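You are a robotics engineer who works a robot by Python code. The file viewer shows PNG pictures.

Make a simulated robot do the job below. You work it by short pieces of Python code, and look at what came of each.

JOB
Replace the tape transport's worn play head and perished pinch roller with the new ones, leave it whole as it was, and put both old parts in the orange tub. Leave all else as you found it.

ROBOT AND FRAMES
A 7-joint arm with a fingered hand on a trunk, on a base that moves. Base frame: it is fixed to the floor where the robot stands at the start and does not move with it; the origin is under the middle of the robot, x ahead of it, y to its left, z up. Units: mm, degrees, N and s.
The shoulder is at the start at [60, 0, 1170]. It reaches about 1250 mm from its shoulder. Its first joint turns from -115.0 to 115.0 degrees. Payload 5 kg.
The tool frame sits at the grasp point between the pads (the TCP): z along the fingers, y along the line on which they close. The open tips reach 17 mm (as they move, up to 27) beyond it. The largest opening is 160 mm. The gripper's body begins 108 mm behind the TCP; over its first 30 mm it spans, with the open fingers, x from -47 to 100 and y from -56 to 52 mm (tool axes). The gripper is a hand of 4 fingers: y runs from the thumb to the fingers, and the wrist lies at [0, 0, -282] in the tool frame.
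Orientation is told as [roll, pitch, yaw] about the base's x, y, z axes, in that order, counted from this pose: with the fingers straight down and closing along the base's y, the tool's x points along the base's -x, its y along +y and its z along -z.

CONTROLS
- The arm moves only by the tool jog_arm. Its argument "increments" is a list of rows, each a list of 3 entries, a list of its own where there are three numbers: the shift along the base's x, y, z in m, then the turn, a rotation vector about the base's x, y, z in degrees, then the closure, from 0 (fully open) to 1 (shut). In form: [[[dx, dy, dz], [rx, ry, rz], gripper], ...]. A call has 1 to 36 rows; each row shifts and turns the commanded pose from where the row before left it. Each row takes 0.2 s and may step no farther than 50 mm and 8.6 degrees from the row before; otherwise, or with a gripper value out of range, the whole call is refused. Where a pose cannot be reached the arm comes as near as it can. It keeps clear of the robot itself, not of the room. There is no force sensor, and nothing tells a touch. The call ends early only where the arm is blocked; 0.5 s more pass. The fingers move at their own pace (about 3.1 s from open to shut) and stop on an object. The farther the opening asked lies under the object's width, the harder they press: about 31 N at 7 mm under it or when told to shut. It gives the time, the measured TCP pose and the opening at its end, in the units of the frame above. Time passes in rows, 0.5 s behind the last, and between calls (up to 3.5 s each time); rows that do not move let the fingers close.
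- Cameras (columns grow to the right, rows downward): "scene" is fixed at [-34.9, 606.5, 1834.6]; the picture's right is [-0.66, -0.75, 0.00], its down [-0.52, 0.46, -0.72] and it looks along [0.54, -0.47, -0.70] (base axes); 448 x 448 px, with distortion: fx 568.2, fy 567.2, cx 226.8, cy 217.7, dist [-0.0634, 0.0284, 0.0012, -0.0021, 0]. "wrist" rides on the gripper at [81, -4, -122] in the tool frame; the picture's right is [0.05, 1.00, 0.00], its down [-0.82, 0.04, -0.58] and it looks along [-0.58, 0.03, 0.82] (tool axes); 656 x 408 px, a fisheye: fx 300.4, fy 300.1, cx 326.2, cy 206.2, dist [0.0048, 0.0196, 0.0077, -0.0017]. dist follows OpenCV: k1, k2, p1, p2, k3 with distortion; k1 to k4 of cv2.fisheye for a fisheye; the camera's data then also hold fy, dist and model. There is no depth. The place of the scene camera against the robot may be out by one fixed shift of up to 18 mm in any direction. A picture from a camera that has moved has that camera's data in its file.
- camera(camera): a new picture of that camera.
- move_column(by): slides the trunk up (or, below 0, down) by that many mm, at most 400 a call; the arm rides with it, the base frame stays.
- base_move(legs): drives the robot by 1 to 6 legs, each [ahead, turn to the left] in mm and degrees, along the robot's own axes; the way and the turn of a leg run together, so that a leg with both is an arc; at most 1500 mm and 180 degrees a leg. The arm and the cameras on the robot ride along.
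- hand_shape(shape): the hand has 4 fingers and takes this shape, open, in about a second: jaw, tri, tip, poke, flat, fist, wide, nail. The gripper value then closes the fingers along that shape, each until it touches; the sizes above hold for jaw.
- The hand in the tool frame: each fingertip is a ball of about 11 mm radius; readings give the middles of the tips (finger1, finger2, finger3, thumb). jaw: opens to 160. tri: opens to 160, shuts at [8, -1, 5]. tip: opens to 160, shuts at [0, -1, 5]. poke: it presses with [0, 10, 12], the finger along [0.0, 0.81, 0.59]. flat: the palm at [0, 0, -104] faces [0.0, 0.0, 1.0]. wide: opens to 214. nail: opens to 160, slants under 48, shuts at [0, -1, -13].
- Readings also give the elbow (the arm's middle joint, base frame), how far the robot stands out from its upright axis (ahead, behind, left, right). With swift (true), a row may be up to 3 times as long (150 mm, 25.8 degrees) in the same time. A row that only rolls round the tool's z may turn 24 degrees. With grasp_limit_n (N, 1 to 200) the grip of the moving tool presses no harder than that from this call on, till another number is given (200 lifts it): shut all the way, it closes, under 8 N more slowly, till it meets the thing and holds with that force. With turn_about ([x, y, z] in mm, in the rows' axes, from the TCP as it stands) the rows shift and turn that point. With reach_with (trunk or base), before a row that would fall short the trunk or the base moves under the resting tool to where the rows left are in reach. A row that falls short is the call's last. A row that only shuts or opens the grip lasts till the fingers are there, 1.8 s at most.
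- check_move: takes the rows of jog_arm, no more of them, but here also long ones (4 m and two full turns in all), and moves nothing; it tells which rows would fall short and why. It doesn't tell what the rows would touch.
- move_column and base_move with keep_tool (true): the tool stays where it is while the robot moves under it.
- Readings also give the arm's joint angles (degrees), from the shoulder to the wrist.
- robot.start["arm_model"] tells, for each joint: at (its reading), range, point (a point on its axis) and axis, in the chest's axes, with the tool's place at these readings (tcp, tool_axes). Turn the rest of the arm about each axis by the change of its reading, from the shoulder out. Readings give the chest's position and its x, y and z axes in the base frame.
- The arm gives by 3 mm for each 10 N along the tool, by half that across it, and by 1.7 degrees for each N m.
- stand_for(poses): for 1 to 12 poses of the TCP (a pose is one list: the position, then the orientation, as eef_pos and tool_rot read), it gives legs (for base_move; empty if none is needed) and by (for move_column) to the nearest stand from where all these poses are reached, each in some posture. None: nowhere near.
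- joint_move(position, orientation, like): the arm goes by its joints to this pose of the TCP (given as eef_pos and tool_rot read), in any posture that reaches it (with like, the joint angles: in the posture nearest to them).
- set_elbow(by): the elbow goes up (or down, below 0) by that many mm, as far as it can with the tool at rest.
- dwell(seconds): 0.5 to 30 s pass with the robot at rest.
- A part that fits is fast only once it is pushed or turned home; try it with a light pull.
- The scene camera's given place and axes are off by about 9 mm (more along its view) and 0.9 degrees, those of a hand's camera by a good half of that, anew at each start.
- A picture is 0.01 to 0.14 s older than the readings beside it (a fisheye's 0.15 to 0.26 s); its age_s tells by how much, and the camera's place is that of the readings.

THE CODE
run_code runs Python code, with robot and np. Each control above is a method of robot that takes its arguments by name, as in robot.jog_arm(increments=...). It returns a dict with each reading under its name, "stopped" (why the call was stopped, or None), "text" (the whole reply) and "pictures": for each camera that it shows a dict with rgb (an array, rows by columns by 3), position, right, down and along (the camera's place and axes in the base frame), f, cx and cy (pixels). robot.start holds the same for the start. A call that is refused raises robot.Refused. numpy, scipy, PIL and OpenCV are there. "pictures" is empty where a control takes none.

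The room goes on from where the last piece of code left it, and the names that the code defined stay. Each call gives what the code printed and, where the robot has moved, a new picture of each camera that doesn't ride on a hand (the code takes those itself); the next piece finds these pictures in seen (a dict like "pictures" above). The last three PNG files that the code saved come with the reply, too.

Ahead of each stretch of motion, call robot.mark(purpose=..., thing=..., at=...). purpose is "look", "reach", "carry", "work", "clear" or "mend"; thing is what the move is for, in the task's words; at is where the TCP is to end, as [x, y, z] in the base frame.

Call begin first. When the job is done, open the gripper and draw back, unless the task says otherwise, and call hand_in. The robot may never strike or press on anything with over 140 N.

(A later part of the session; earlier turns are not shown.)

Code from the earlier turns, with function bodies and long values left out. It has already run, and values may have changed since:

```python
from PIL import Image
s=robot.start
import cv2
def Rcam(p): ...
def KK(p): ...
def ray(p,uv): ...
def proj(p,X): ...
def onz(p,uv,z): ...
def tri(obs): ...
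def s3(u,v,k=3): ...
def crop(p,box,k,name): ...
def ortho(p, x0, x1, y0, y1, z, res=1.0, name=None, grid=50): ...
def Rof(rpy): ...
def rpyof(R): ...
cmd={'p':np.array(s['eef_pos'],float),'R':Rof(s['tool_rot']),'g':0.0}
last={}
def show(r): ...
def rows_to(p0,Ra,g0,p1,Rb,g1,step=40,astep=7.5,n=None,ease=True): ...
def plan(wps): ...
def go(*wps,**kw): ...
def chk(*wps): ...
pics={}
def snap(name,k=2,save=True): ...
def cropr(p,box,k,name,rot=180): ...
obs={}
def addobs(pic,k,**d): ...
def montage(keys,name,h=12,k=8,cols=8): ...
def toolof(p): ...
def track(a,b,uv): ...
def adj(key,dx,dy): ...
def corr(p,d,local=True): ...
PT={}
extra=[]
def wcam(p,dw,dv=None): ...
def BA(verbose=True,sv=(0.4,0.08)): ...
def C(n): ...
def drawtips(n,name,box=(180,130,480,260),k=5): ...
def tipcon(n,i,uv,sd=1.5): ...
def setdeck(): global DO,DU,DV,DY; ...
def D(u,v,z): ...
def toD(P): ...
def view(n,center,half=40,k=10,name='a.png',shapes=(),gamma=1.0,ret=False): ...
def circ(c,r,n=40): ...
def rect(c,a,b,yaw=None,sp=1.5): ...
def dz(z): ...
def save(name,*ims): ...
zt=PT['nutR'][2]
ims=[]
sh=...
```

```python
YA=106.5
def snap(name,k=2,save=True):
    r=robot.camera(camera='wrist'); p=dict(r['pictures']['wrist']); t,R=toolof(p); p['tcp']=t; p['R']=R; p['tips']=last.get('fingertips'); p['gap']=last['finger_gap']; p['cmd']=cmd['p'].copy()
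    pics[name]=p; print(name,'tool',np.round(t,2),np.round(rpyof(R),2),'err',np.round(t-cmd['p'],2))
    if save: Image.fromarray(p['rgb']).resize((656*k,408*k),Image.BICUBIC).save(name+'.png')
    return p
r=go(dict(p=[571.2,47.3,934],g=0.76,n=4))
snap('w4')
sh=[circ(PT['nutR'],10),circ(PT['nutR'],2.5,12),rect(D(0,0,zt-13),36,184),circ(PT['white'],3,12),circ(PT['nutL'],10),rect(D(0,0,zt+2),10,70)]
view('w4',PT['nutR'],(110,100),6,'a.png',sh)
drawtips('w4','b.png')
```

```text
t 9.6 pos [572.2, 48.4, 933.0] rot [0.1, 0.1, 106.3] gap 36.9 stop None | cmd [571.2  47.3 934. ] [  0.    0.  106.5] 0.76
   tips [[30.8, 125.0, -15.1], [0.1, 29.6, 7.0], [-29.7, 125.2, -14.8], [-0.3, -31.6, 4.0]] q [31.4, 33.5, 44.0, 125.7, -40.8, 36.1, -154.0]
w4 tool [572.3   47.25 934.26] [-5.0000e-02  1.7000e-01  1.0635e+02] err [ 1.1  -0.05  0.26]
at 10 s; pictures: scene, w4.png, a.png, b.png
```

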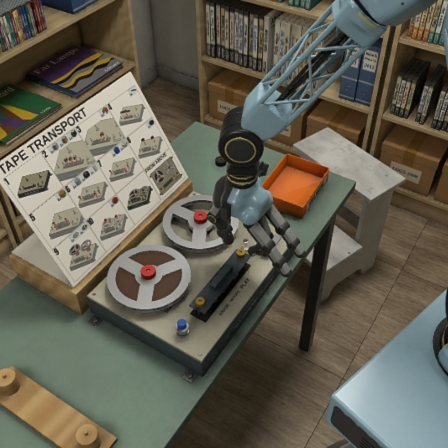

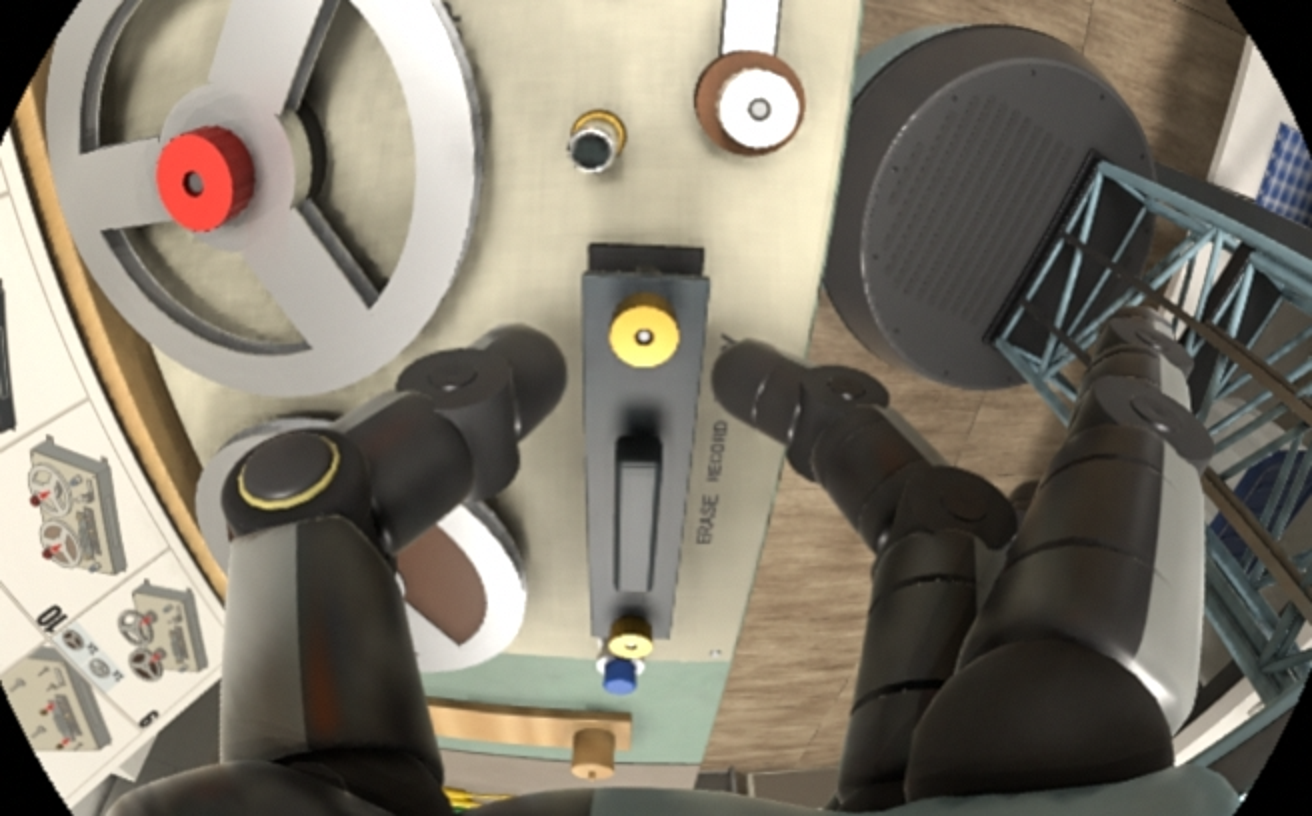

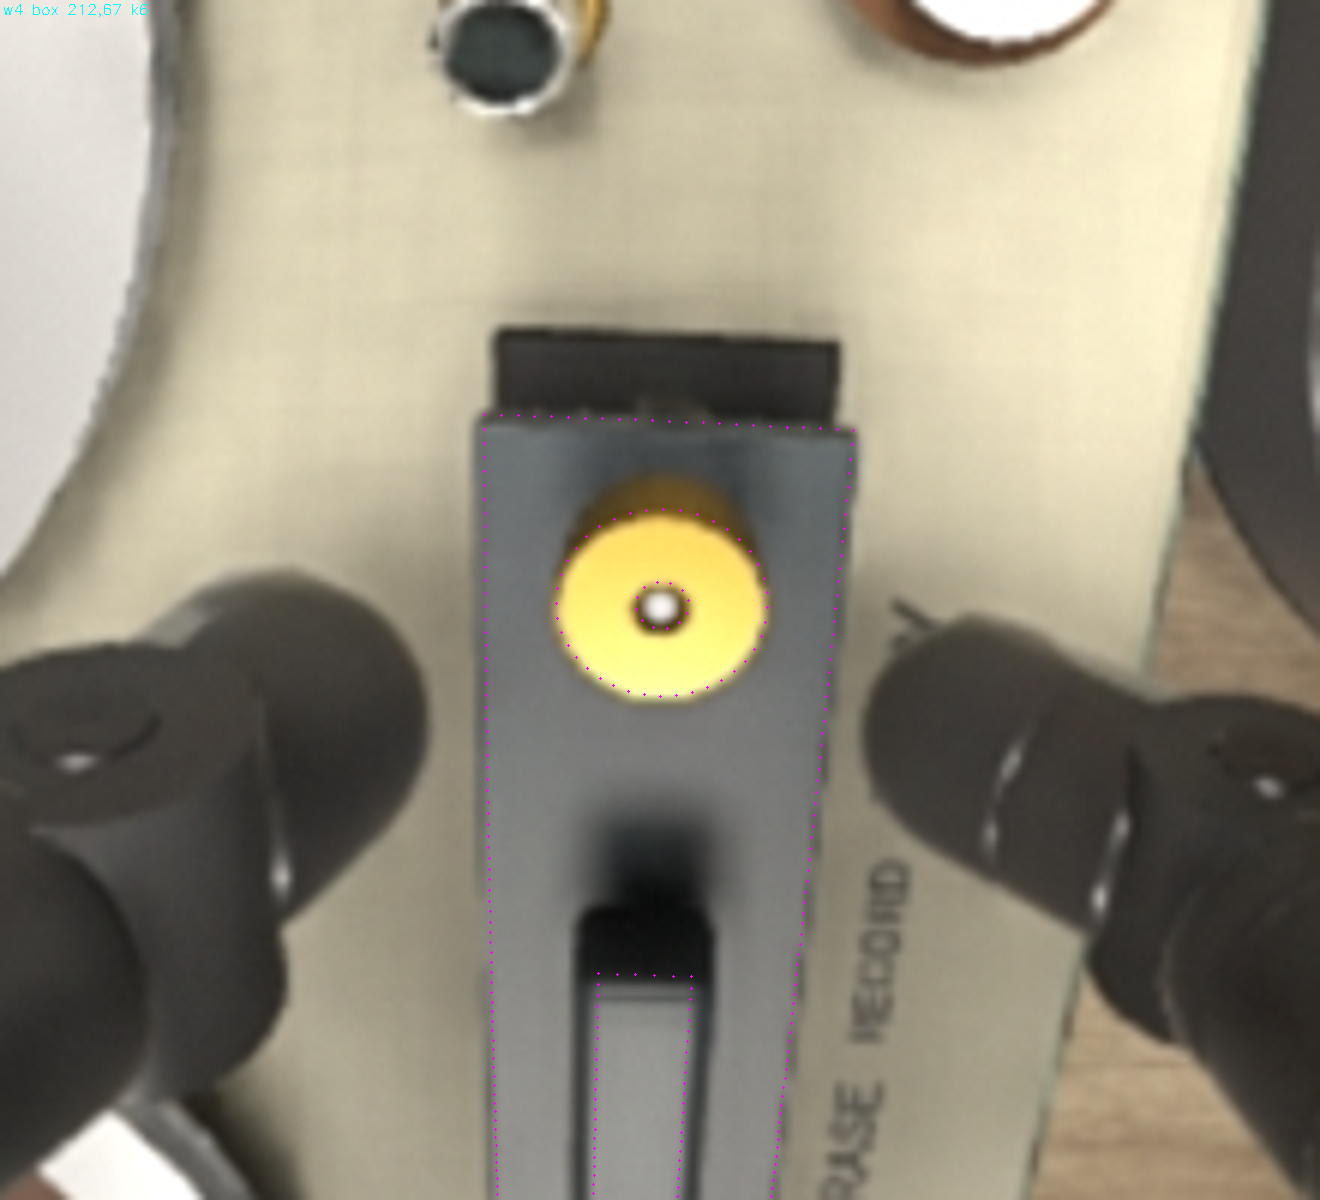

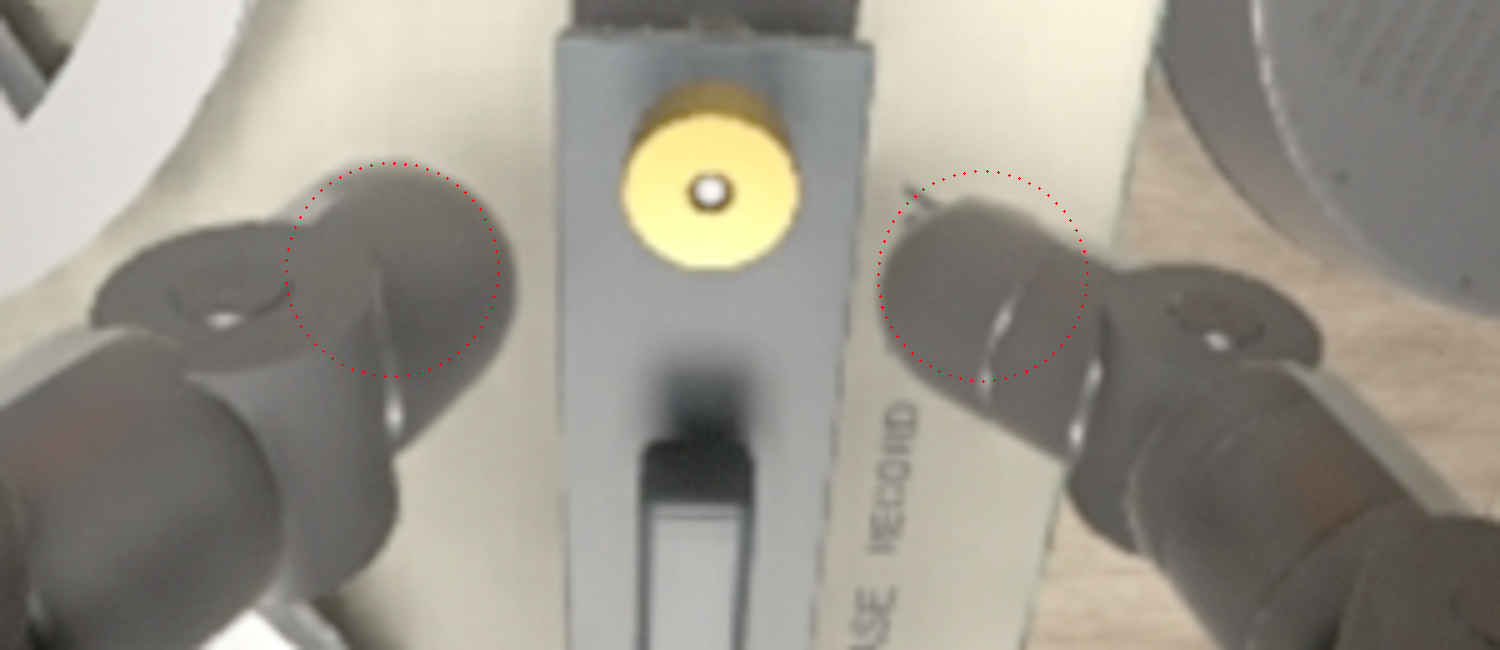

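```python
def grip(g,n=1,**kw):
    r=robot.jog_arm(increments=[[[0,0,0],[0,0,0],float(g)]]*n,**kw); cmd['g']=g; show(r); return r
r=go(dict(p=[571.0,47.4,913.6],n=3))
snap('w5',save=False)
r=grip(1.0)
snap('w6',save=False)
save('a.png',view('w5',PT['nutR'],(90,60),4,shapes=sh,ret=True,gamma=.7),view('w6',PT['nutR'],(90,60),4,shapes=sh,ret=True,gamma=.7))
drawtips('w6','b.png')
```

```text
t 10.8 pos [571.2, 46.8, 913.4] rot [0.2, 0.1, 106.4] gap 37.6 stop None | cmd [571.   47.4 913.6] [  0.    0.  106.5] 0.76
   tips [[30.8, 125.0, -15.1], [-0.4, 30.0, 5.2], [-29.7, 125.2, -14.8], [-0.3, -31.6, 4.0]] q [29.6, 35.2, 41.7, 126.0, -43.2, 34.1, -152.0]
w5 tool [571.27  47.1  913.97] [0.0000e+00 2.0000e-02 1.0638e+02] err [ 0.27 -0.3   0.37]
t 12.4 pos [571.4, 46.8, 913.5] rot [0.0, 0.0, 106.3] gap 15.4 stop None | cmd [571.   47.4 913.6] [  0.    0.  106.5] 1.0
   tips [[29.8, 118.2, -8.5], [0.0, 16.5, 5.0], [-29.8, 117.8, -8.4], [0.2, -20.0, 2.8]] q [29.6, 35.2, 41.6, 126.0, -43.2, 34.1, -152.0]
w6 tool [571.49  47.13 914.16] [-4.0000e-02  3.0000e-02  1.0636e+02] err [ 0.49 -0.27  0.56]
at 12 s; pictures: scene, a.png, b.png
```

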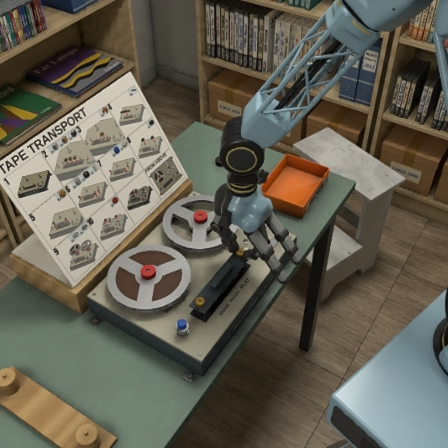

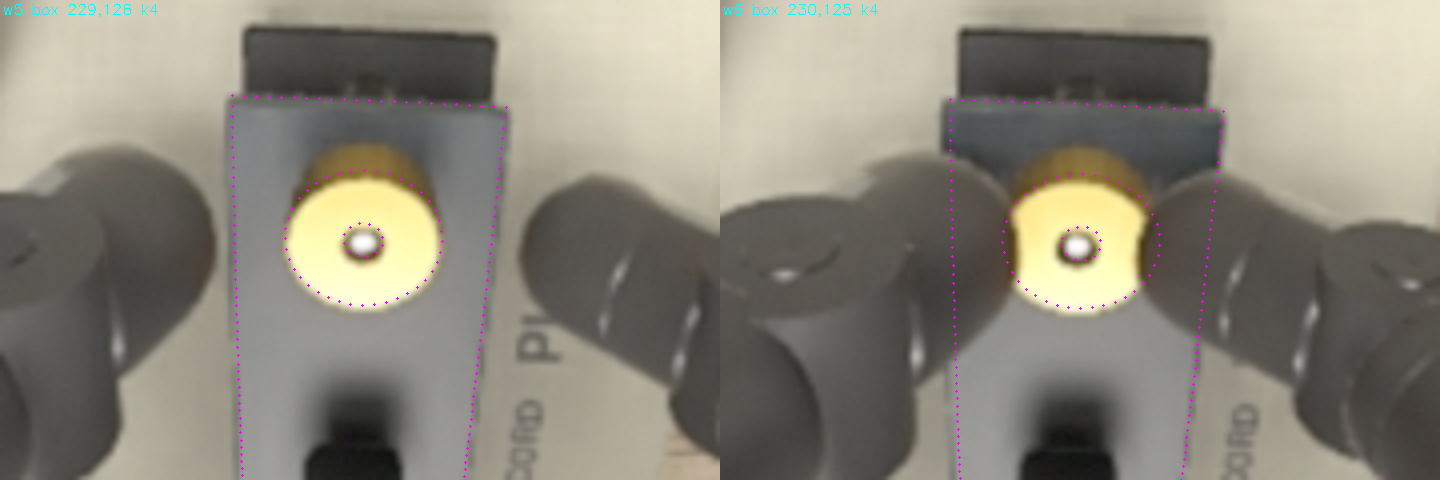

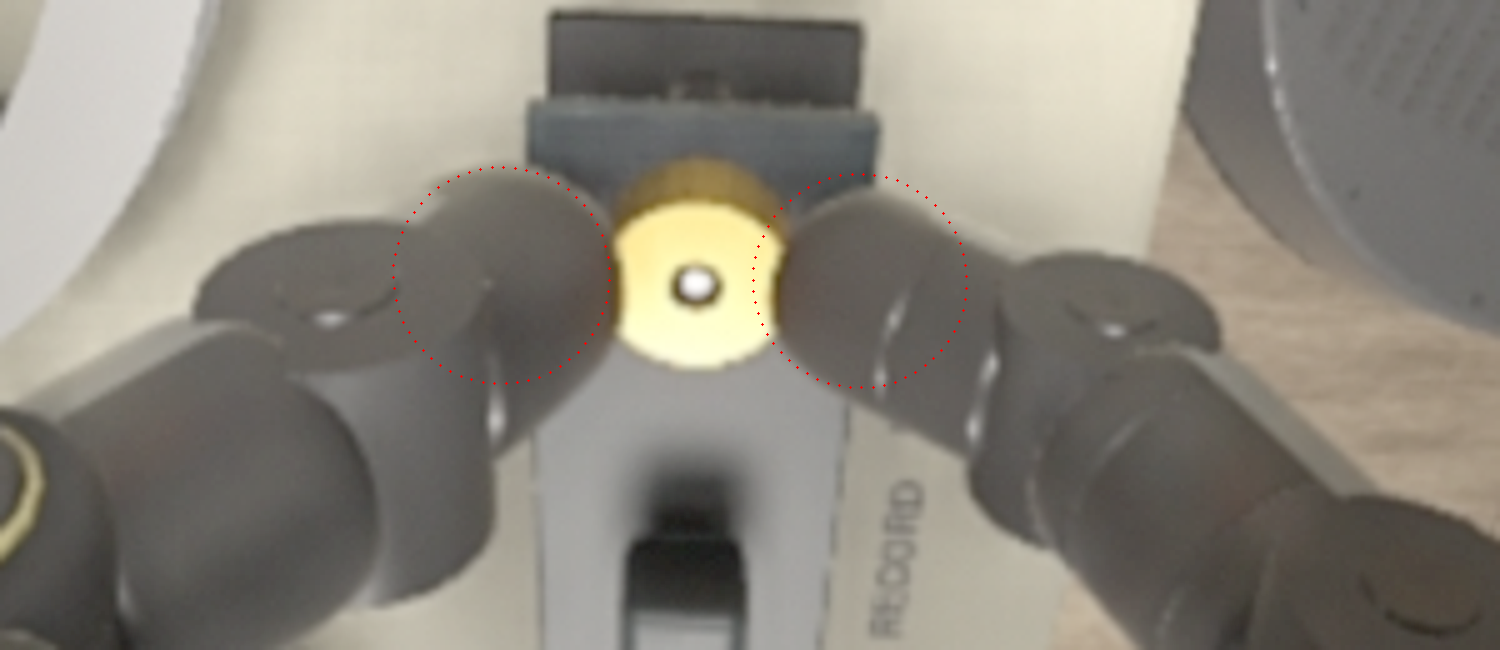

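```python
robot.mark(purpose='work',thing='right brass nut: pull off its post',at=[571,47.4,935])
r=go(dict(p=[571.0,47.4,921],n=4,ease=False))
snap('w7',save=False)
save('a.png',view('w6',PT['nutR'],(70,60),5,shapes=sh,ret=True,gamma=.7),view('w7',PT['nutR']+dz(7.4),(70,60),5,shapes=sh,ret=True,gamma=.7))
```

```text
t 13.7 pos [568.9, 47.0, 918.3] rot [0.4, 0.0, 106.3] gap 10.2 stop None | cmd [571.   47.4 921. ] [  0.    0.  106.5] 1.0
   tips [[30.6, 95.9, 4.0], [-0.4, 8.7, 4.0], [-29.3, 93.9, 3.4], [0.0, -11.7, 1.0]] q [30.2, 34.6, 42.4, 126.1, -42.4, 34.9, -152.6]
w7 tool [569.36  46.65 919.72] [  0.28   0.14 106.25] err [-1.64 -0.75 -1.28]
at 14 s; pictures: scene, a.png
```

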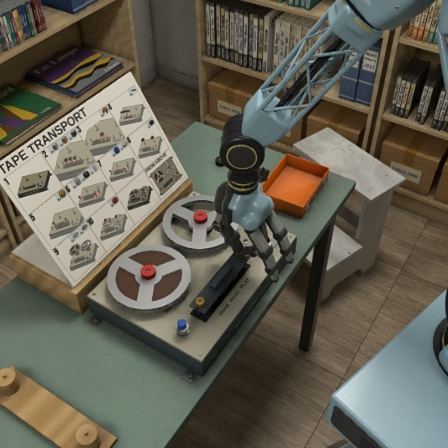

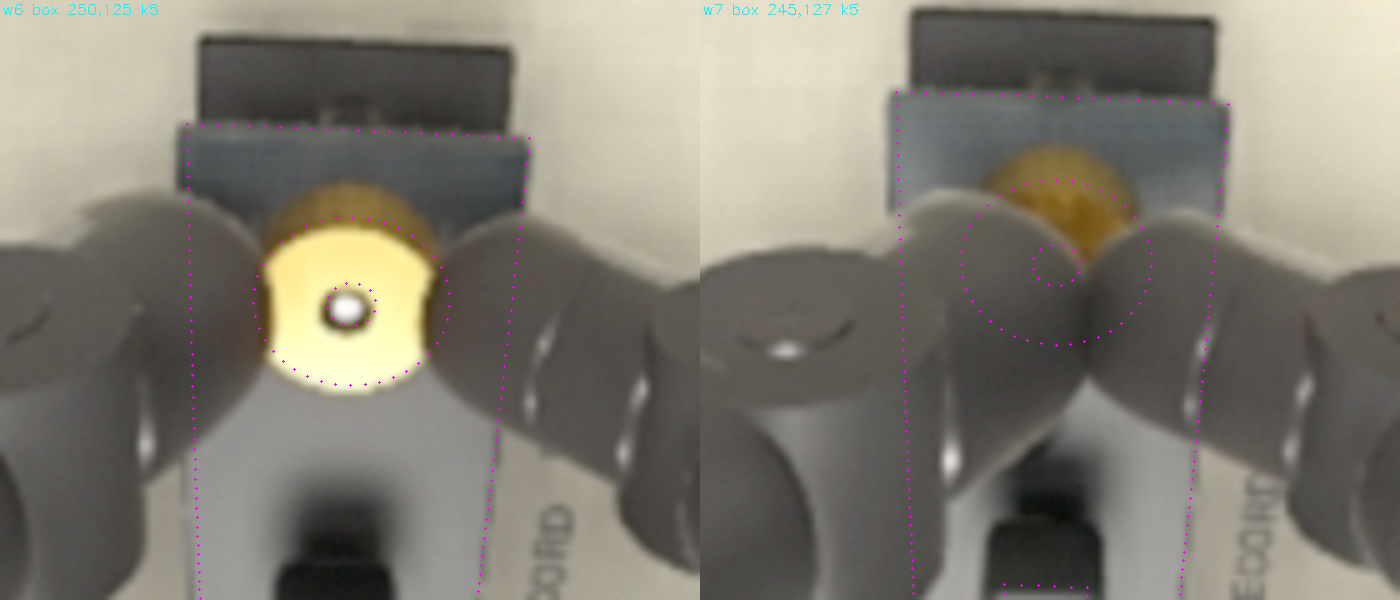

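```python
def predobs(n,names):
    for m in names: obs[(n,m)]=proj(C(n),PT[m])
for n in ['w4','w5']: predobs(n,['nutR','white','redR','nutL','scFL','caps'])
predobs('w7',['white','redR','caps'])
montage([k for k in obs if k[0] in('w4','w5','w7')],'a.png',cols=6,h=14,k=8)
drawtips('w7','b.png',box=(240,140,400,230),k=9)
```

```text
at 14 s; pictures: a.png, b.png
```

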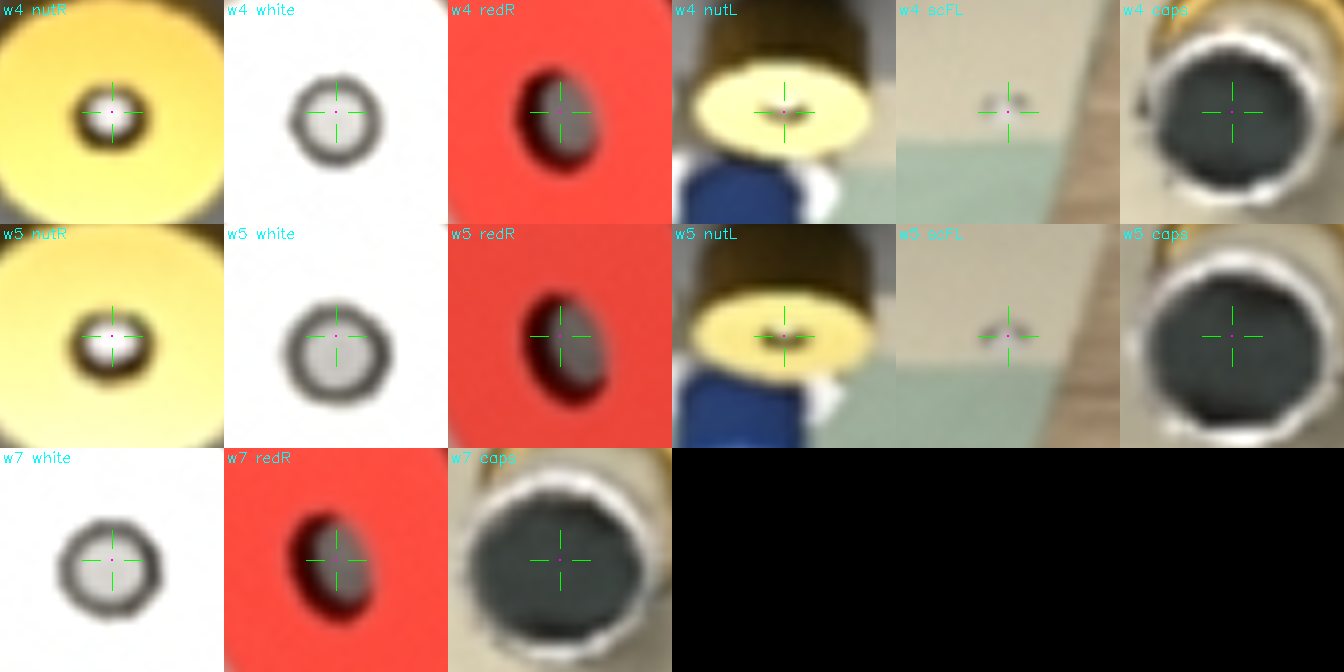

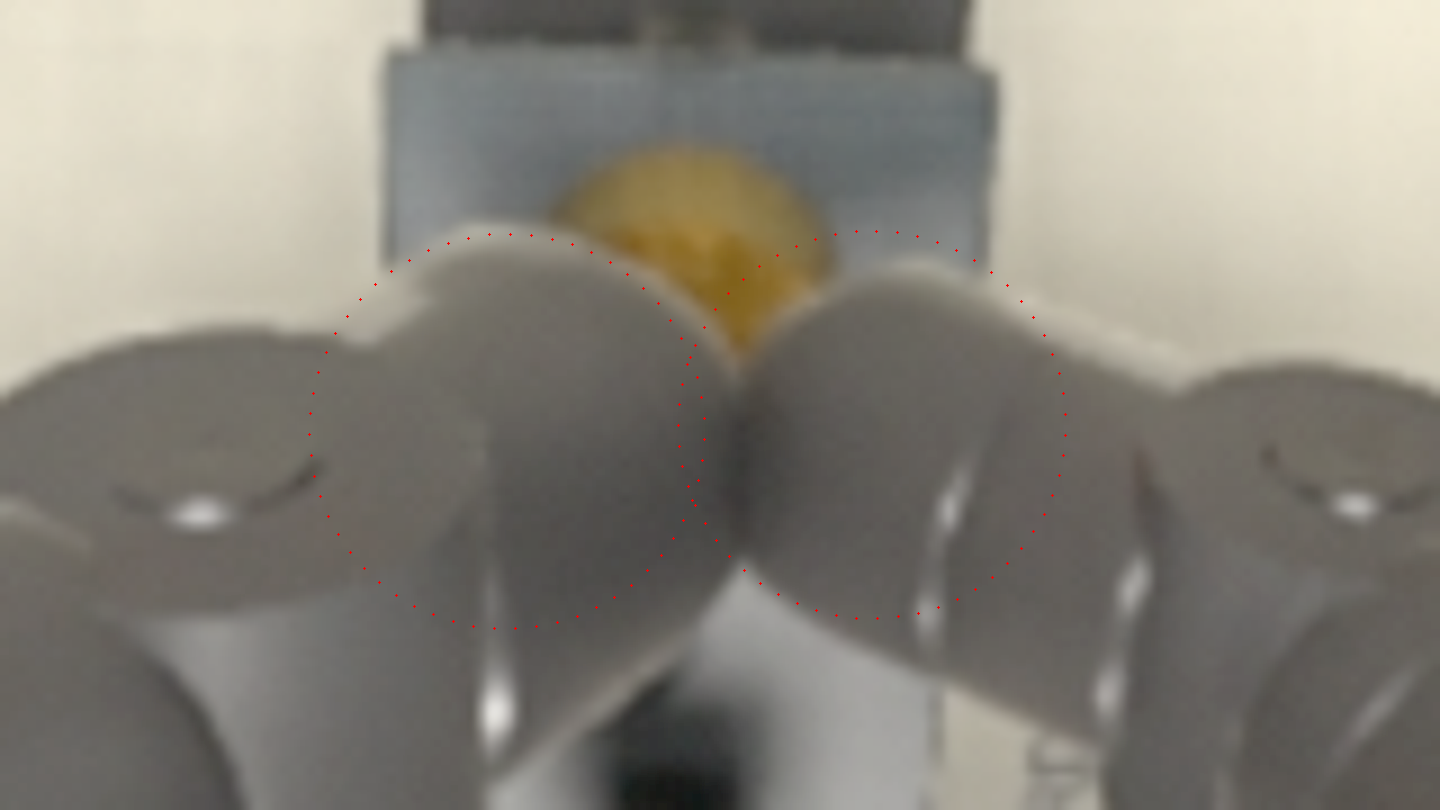

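```python
for k,d in {('w4','nutR'):(-1,6),('w4','white'):(0,9),('w4','redR'):(-2,9),('w4','nutL'):(-1,-1),('w4','scFL'):(-3,-2),('w4','caps'):(-1,6),
 ('w5','nutR'):(0,12),('w5','white'):(1,18),('w5','redR'):(4,14),('w5','nutL'):(0,1),('w5','scFL'):(-3,3),('w5','caps'):(3,15),('w7','white'):(-1,9),('w7','redR'):(-5,8),('w7','caps'):(-4,6)}.items(): adj(k,*d)
def px(box,k,u,v): return (box[0]+(u+.5)/k-.5,box[1]+(v+.5)/k-.5)
ex0=extra[2:]
tc=[tipcon('w7',1,px((240,140),9,915,452),2.5),tipcon('w7',3,px((240,140),9,530,445),2.5),tipcon('w6',1,px((180,130),5,877,290)),tipcon('w6',3,px((180,130),5,501,287)),tipcon('w4',1,px((180,130),5,981,297),2),tipcon('w4',3,px((180,130),5,399,277),2)]
extra[:]=ex0+tc
BA(sv=(0.7,0.12)); setdeck(); print(DY)
```

```text
wrist [ 2.74  2.81 -1.31 -0.03  0.1   0.13] sd [0.51 0.52 1.06 0.12 0.14 0.13] tool shift [-1.4   2.81 -2.69]
scene [-3.02  5.48 -0.4  -0.5  -0.35  0.07]
rms 0.15044352113384582
bad {}
blueL [516.2 254.4 897. ] [1.  1.4 1.3]
blueR [619.7 -60.9 896.7] [0.6 0.6 1.3]
caps [602.2   5.6 888. ] [0.5 0.6 1.4]
nutL [527.5 198.3 907.6] [0.8 1.2 1.3]
nutR [571.8  47.8 907.6] [0.5 0.7 1.3]
redL [665.  228.2 903. ] [0.9 1.2 1.3]
redR [720.9  39.6 903.2] [0.8 0.8 1.3]
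roller [ 932.4 -203.   814.4] [1.5 1.1 1.9]
scBL [719.  338.2 861.1] [1.3 1.7 1.4]
scBR [825.  -22.7 861.1] [1.1 0.9 1.4]
scFL [454.7 260.2 861.1] [1.1 1.4 1.4]
scFR [ 561.6 -100.9  861. ] [0.6 0.8 1.4]
tc [ 625.6 -432.5  799.1] [1.4 1.  2.7]
tfc [1140.7 -279.5  800.2] [2.8 1.6 2.7]
white [563.  -21.7 892. ] [0.5 0.6 1.3]
w0 [-0.04 -0.   -0.1  -0.05  0.04  0.1 ]
w1 [-0.1   0.27 -0.14  0.03  0.05 -0.03]
w2 [ 0.51  0.59  0.    0.22 -0.03  0.05]
w3 [-0.59  0.19  0.37 -0.08 -0.05 -0.16]
w4 [ 0.17 -0.37  0.03  0.03  0.06 -0.01]
w5 [ 0.19 -0.53  0.13 -0.04 -0.01  0.01]
w7 [-0.15 -0.16 -0.27 -0.01  0.02  0.01]
16.385412468954787
at 14 s; pictures: none, as the robot has not moved
```

```python
robot.mark(purpose='mend',thing='right brass nut: grip lower after the slip',at=[571.7,47.8,908.6])
r=grip(0.78)
r=go(dict(p=[571.7,47.8,908.6],n=3))
r=grip(1.0)
snap('w8',save=False)
zt=PT['nutR'][2]
sh=[circ(PT['nutR'],10),circ(PT['nutR'],2.5,12),rect(D(0,0,zt-13),36,184)]
view('w8',PT['nutR'],(90,60),7,'a.png',shapes=sh,gamma=.7)
```

```text
t 14.8 pos [569.3, 46.6, 920.7] rot [0.1, 0.2, 106.3] gap 35.8 stop None | cmd [571.   47.4 921. ] [  0.    0.  106.5] 0.78
   tips [[30.2, 124.4, -14.3], [0.3, 28.0, 7.1], [-30.4, 124.0, -15.1], [0.2, -30.0, 3.9]] q [30.3, 34.5, 42.5, 126.0, -42.4, 34.8, -152.7]
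t 16.0 pos [571.3, 48.3, 908.7] rot [0.1, 0.1, 106.3] gap 35.9 stop None | cmd [571.7  47.8 908.6] [  0.    0.  106.5] 0.78
   tips [[30.2, 124.4, -14.3], [-0.5, 28.5, 6.0], [-30.4, 124.0, -15.1], [0.2, -30.0, 3.9]] q [29.0, 35.7, 41.1, 126.0, -43.8, 33.7, -151.3]
t 17.4 pos [571.1, 48.2, 909.5] rot [0.2, 0.1, 106.4] gap 23.8 stop None | cmd [571.7  47.8 908.6] [  0.    0.  106.5] 1.0
   tips [[30.5, 119.9, -10.1], [0.2, 19.8, 5.1], [-29.5, 120.0, -9.8], [0.2, -21.8, 2.8]] q [29.0, 35.6, 41.2, 126.0, -43.7, 33.9, -151.5]
w8 tool [570.13  47.4  909.11] [1.9000e-01 1.0000e-02 1.0641e+02] err [-1.57 -0.4   0.51]
at 17 s; pictures: scene, a.png
```

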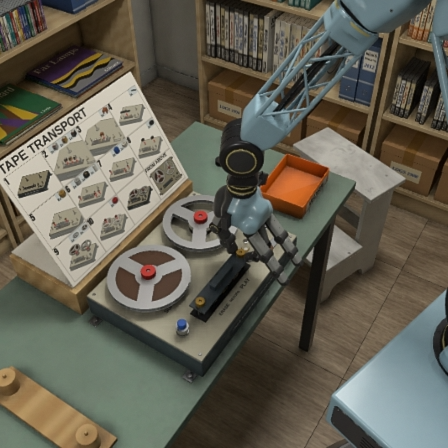

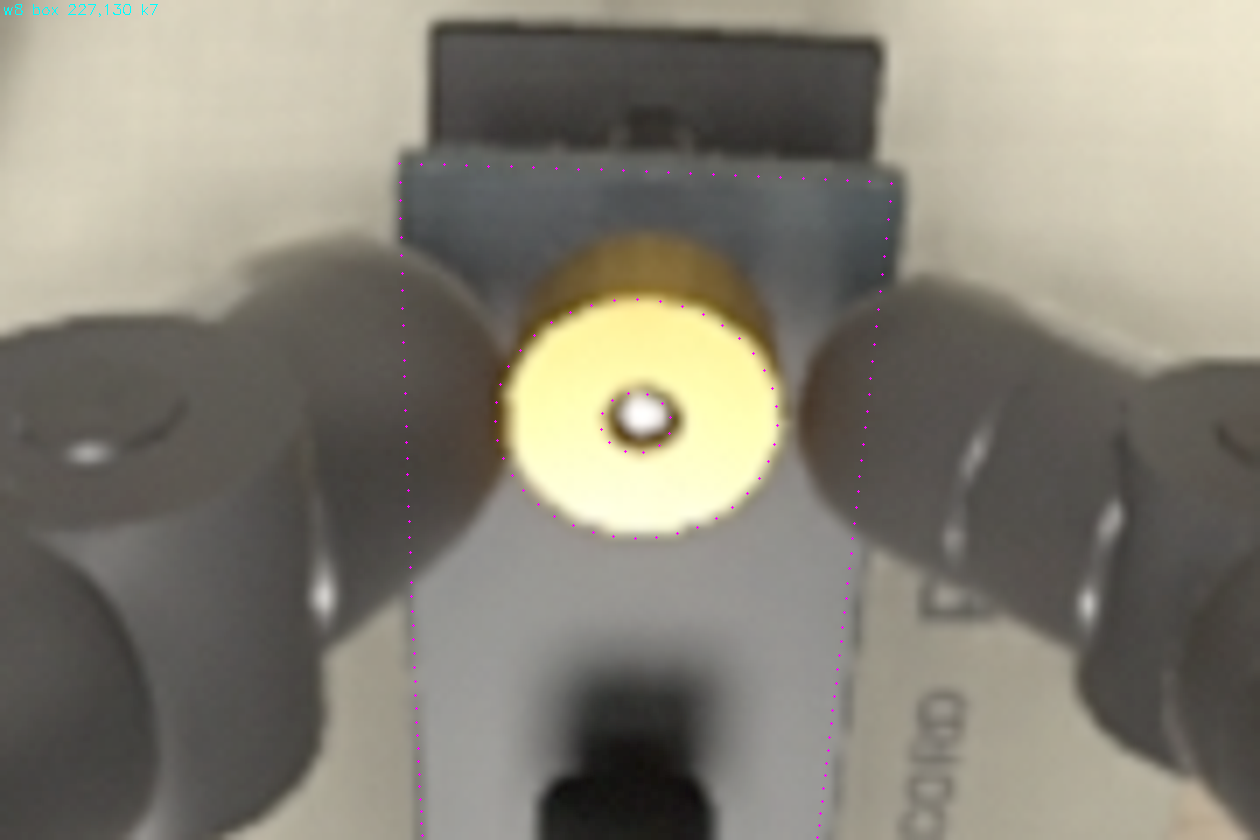

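```python
r=go(dict(p=[571.7,47.8,909.1],rot=[3,0,106.5],n=3,ease=False),dict(n=1))
print(r['text'])
snap('w9',save=False)
view('w9',PT['nutR'],(90,60),7,'a.png',shapes=sh,gamma=.7)
```

```text
t 18.7 pos [571.4, 48.6, 909.4] rot [3.0, -0.1, 106.5] gap 21.3 stop None | cmd [571.7  47.8 909.1] [  3.    0.  106.5] 1.0
   tips [[29.3, 108.0, -3.4], [-0.3, 20.0, 5.6], [-29.5, 107.7, -2.8], [0.1, -20.4, 1.8]] q [29.2, 37.0, 42.1, 123.9, -41.8, 37.9, -153.3]
t: 18.7
eef_pos: [571.4, 48.6, 909.4]
tool_rot: [3.0, -0.1, 106.5]
finger_gap: 21.3
shape: tip
fingertips: [[29.3, 108.0, -3.4], [-0.3, 20.0, 5.6], [-29.5, 107.7, -2.8], [0.1, -20.4, 1.8]]
joint angles: [29.2, 37.0, 42.1, 123.9, -41.8, 37.9, -153.3]
elbow: [357.5, -134.7, 1548.2]
joints allow a turn about the tool's z of: [360.0, -40.0]
trunk travel left (down, up): [-525.0, 465.0]
robot x, y, heading: [3.5, 2.4, 0.1]
stands out: [655.0, 310.0, 350.0, 350.0]
chest position: [-0.5, 0.2, 1170.3]
chest axes: [[1.0, 0.0, 0.0], [0.0, 1.0, 0.0], [0.0, 0.0, 1.0]]
w9 tool [571.22  46.67 910.55] [ 2.9800e+00 -4.0000e-02  1.0651e+02] err [-0.48 -1.13  1.45]
at 19 s; pictures: scene, a.png
```

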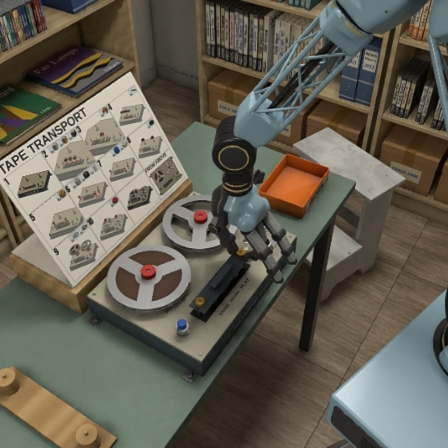

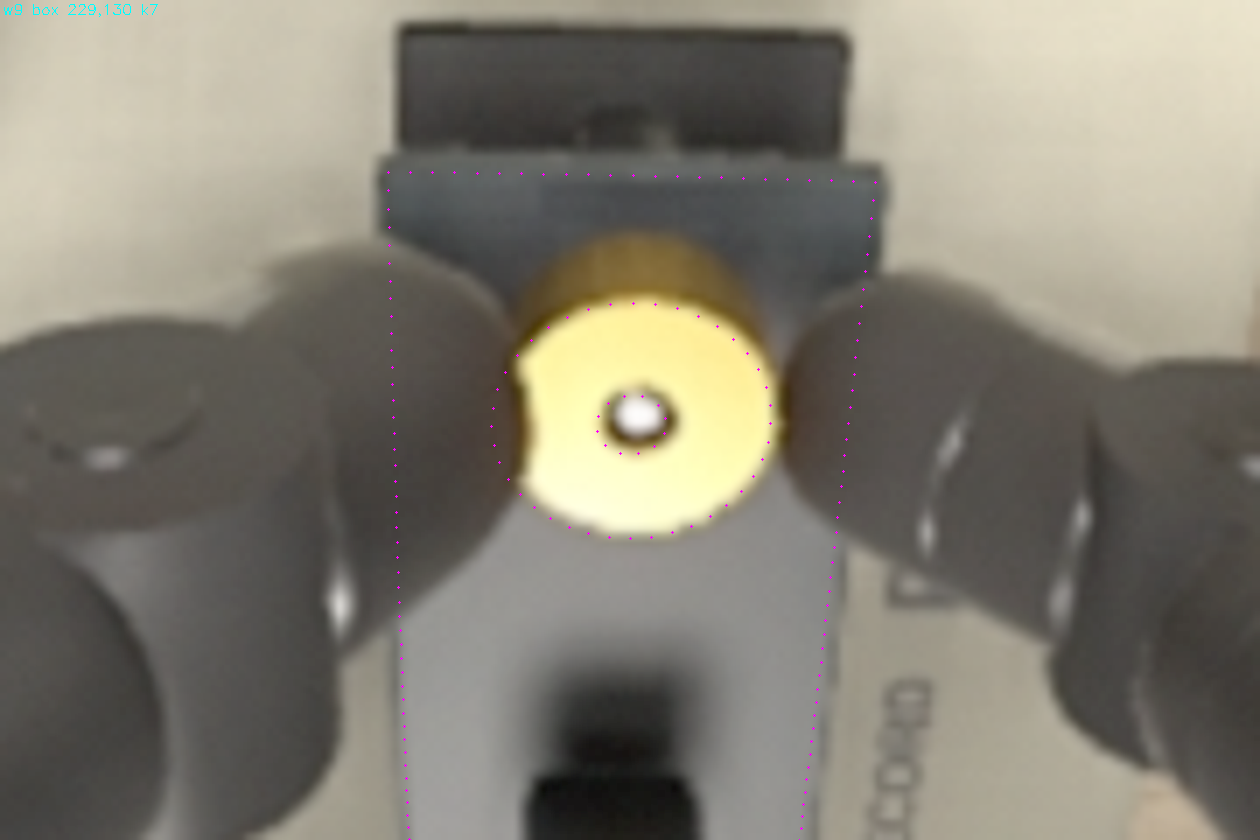

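```python
r=grip(0.78)
r=go(dict(p=[571.7,47.8,940],rot=[0,0,106.5],g=0.7,n=3))
r=robot.hand_shape(shape='nail'); cmd['g']=0.0; show(r)
r=grip(0.8,n=2)
print(r['text'])
snap('w10')
drawtips('w10','b.png')
```

```text
t 20.0 pos [571.6, 48.6, 909.1] rot [3.1, -0.1, 106.3] gap 33.7 stop None | cmd [571.7  47.8 909.1] [  3.    0.  106.5] 0.78
   tips [[30.0, 124.1, -14.6], [-0.1, 28.2, 6.6], [-30.6, 118.5, -8.7], [0.1, -31.1, 5.6]] q [29.1, 37.1, 42.1, 123.8, -41.8, 38.0, -153.3]
t 21.3 pos [571.6, 47.3, 938.4] rot [-0.1, -0.1, 106.4] gap 45.8 stop None | cmd [571.7  47.8 940. ] [  0.    0.  106.5] 0.7
   tips [[30.0, 124.1, -14.6], [0.0, 33.5, 6.9], [-29.5, 119.7, -9.0], [-0.1, -37.2, 4.1]] q [32.2, 33.1, 44.8, 125.7, -40.1, 36.5, -154.7]
t 22.2 pos [571.7, 47.1, 938.2] rot [-0.1, -0.1, 106.4] gap 159.6 stop None | cmd [571.7  47.8 940. ] [  0.    0.  106.5] 0.0
   tips [[30.0, 124.1, -14.6], [0.5, 88.8, 6.9], [-29.5, 119.7, -9.0], [-0.2, -90.6, 4.4]] q [32.2, 33.1, 44.8, 125.7, -40.1, 36.5, -154.7]
t 25.6 pos [571.7, 47.1, 938.2] rot [-0.1, -0.1, 106.4] gap 32.0 stop None | cmd [571.7  47.8 940. ] [  0.    0.  106.5] 0.8
   tips [[29.6, 125.7, -14.7], [-0.4, 26.3, -12.5], [-28.7, 120.0, -10.2], [-0.4, -28.7, -13.1]] q [32.2, 33.1, 44.8, 125.7, -40.1, 36.5, -154.7]
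t: 25.6
eef_pos: [571.7, 47.1, 938.2]
tool_rot: [-0.1, -0.1, 106.4]
finger_gap: 32.0
shape: nail
fingertips: [[29.6, 125.7, -14.7], [-0.4, 26.3, -12.5], [-28.7, 120.0, -10.2], [-0.4, -28.7, -13.1]]
joint angles: [32.2, 33.1, 44.8, 125.7, -40.1, 36.5, -154.7]
elbow: [329.3, -129.7, 1572.9]
joints allow a turn about the tool's z of: [360.0, -40.0]
trunk travel left (down, up): [-525.0, 465.0]
robot x, y, heading: [3.5, 2.4, 0.1]
stands out: [664.0, 310.0, 350.0, 350.0]
chest position: [-0.5, 0.2, 1170.3]
chest axes: [[1.0, 0.0, -0.0001], [0.0, 1.0, 0.0], [0.0001, 0.0, 1.0]]
w10 tool [571.67  47.51 939.93] [-7.0000e-02 -1.6000e-01  1.0641e+02] err [-0.03 -0.29 -0.07]
at 26 s; pictures: scene, w10.png, b.png
```

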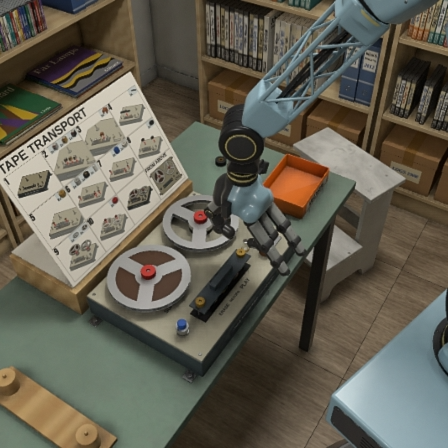

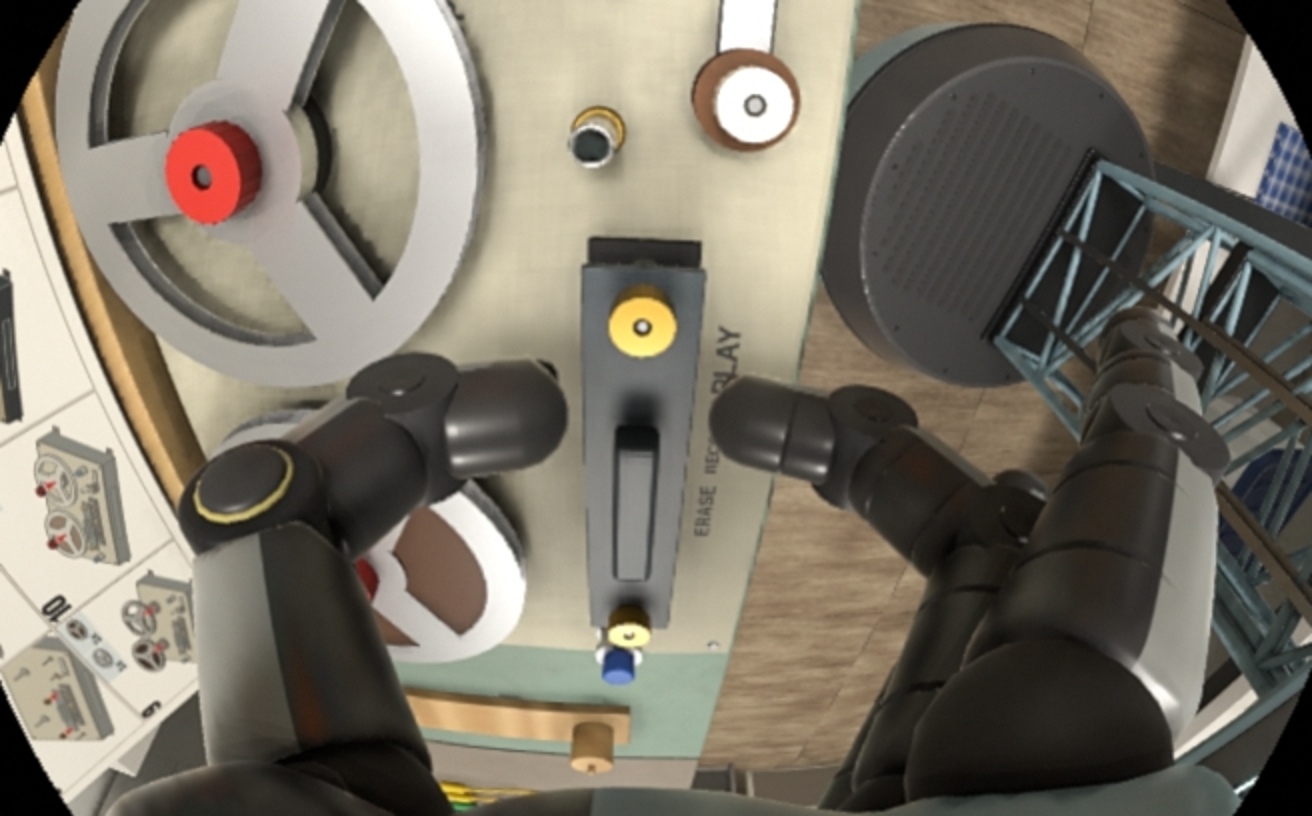

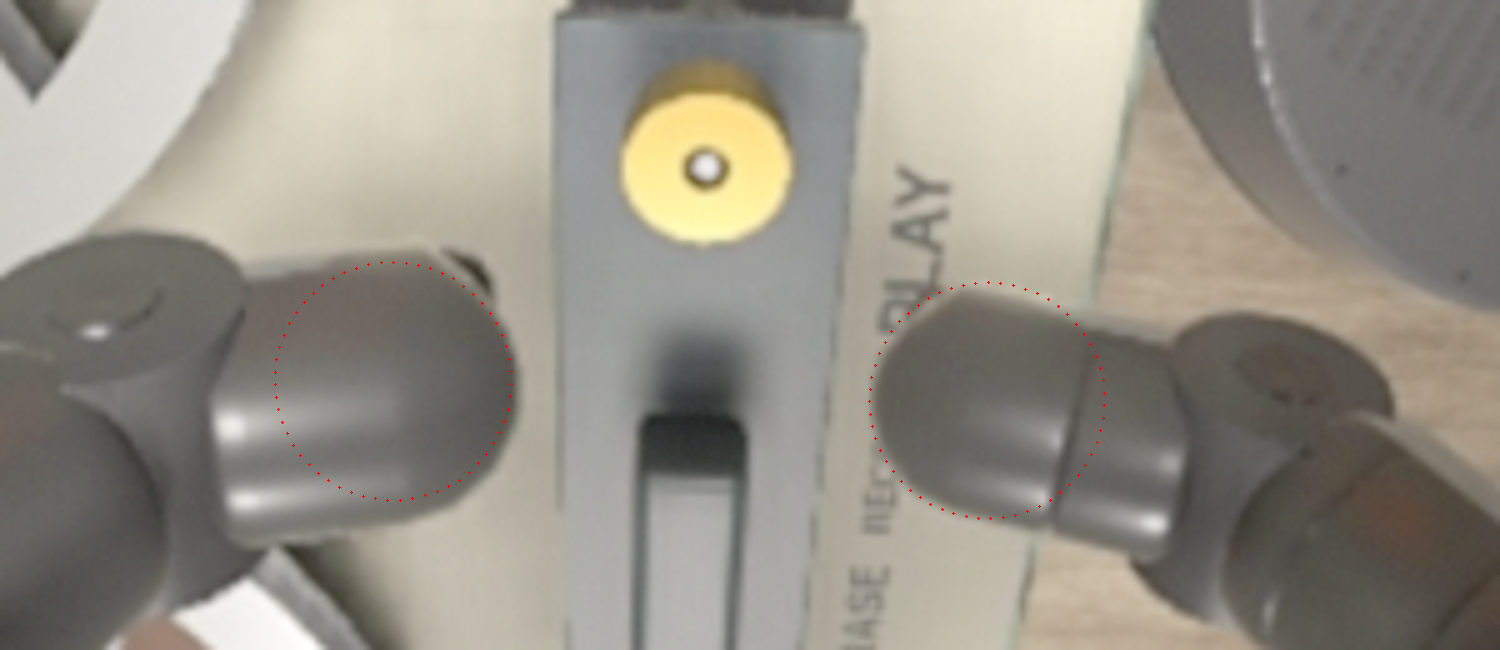

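```python
r=go(dict(p=[571.7,47.8,902],g=0.83,gnow=True,n=4),dict(p=[571.7,47.8,893],n=4,ease=False))
snap('w11',save=False)
view('w11',PT['nutR'],(90,60),7,'a.png',shapes=sh,gamma=.7)
drawtips('w11','b.png')
```

```text
t 27.8 pos [570.8, 46.6, 892.8] rot [-0.1, -0.1, 106.4] gap 27.4 stop None | cmd [571.7  47.8 893. ] [  0.    0.  106.5] 0.83
   tips [[29.5, 121.9, -12.1], [-0.1, 23.7, -11.9], [-30.1, 124.8, -14.9], [0.1, -26.5, -13.5]] q [27.8, 37.0, 39.4, 126.1, -45.7, 32.1, -150.0]
w11 tool [571.66  47.57 893.13] [ -0.17  -0.24 106.53] err [-0.04 -0.23  0.13]
at 28 s; pictures: scene, a.png, b.png
```

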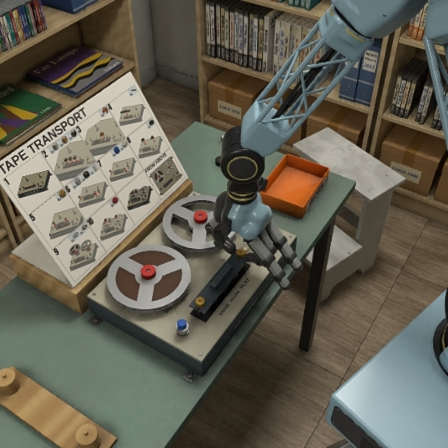

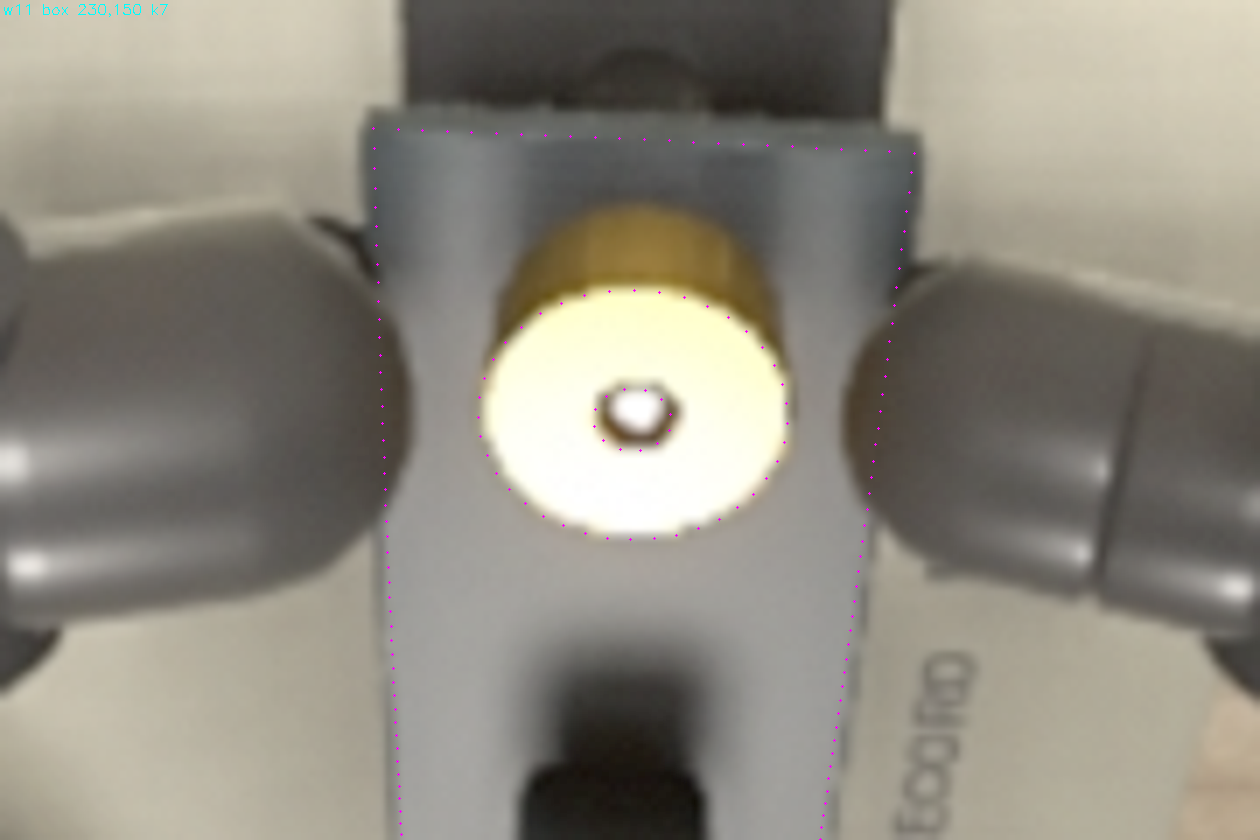

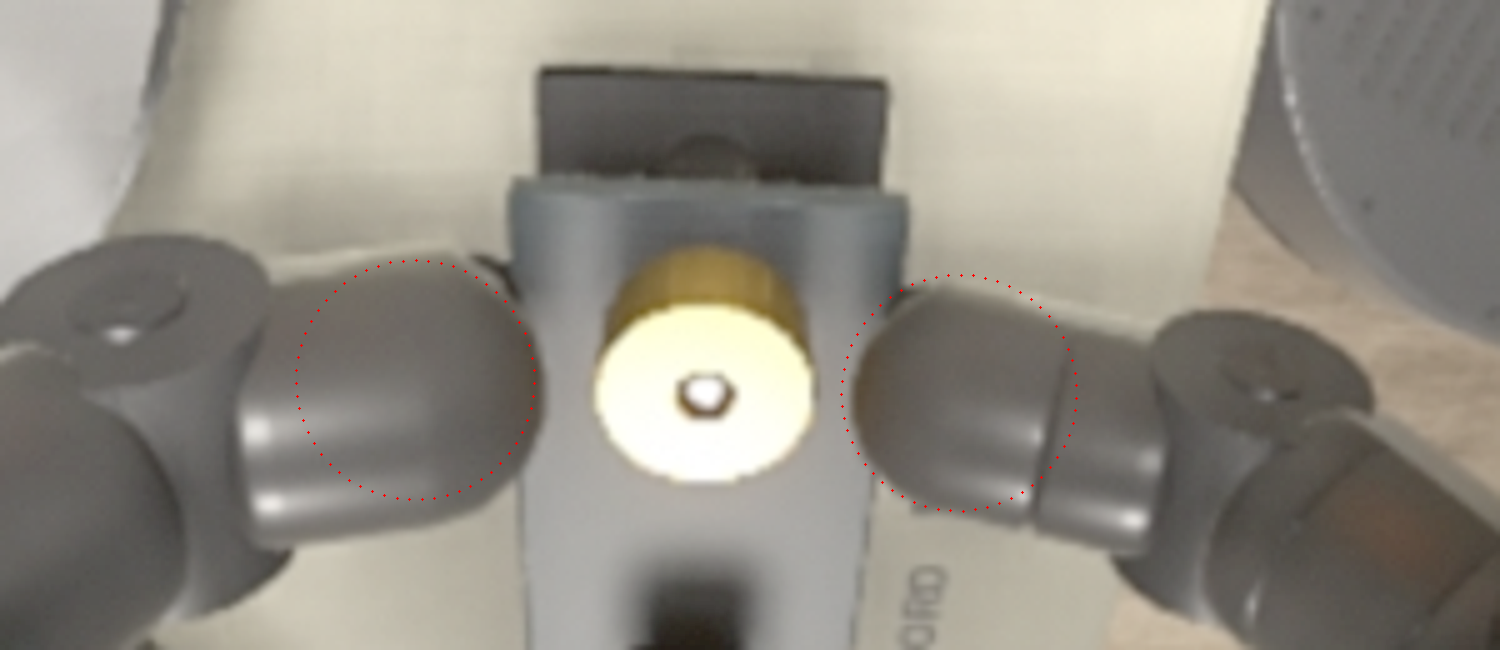

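```python
r=grip(1.0,grasp_limit_n=20)
snap('w12',save=False)
view('w12',PT['nutR'],(90,60),7,'a.png',shapes=sh,gamma=.7)
```

```text
t 29.3 pos [570.5, 46.6, 892.3] rot [-0.1, -0.1, 106.4] gap 13.9 stop None | cmd [571.7  47.8 893. ] [  0.    0.  106.5] 1.0
   tips [[29.9, 109.3, -2.7], [0.9, 15.6, -11.8], [-30.1, 107.9, -2.8], [0.4, -20.8, -15.8]] q [27.8, 37.1, 39.3, 126.1, -45.7, 32.1, -150.0]
w12 tool [571.41  47.49 892.59] [ -0.12  -0.21 106.52] err [-0.29 -0.31 -0.41]
at 29 s; pictures: scene, a.png
```

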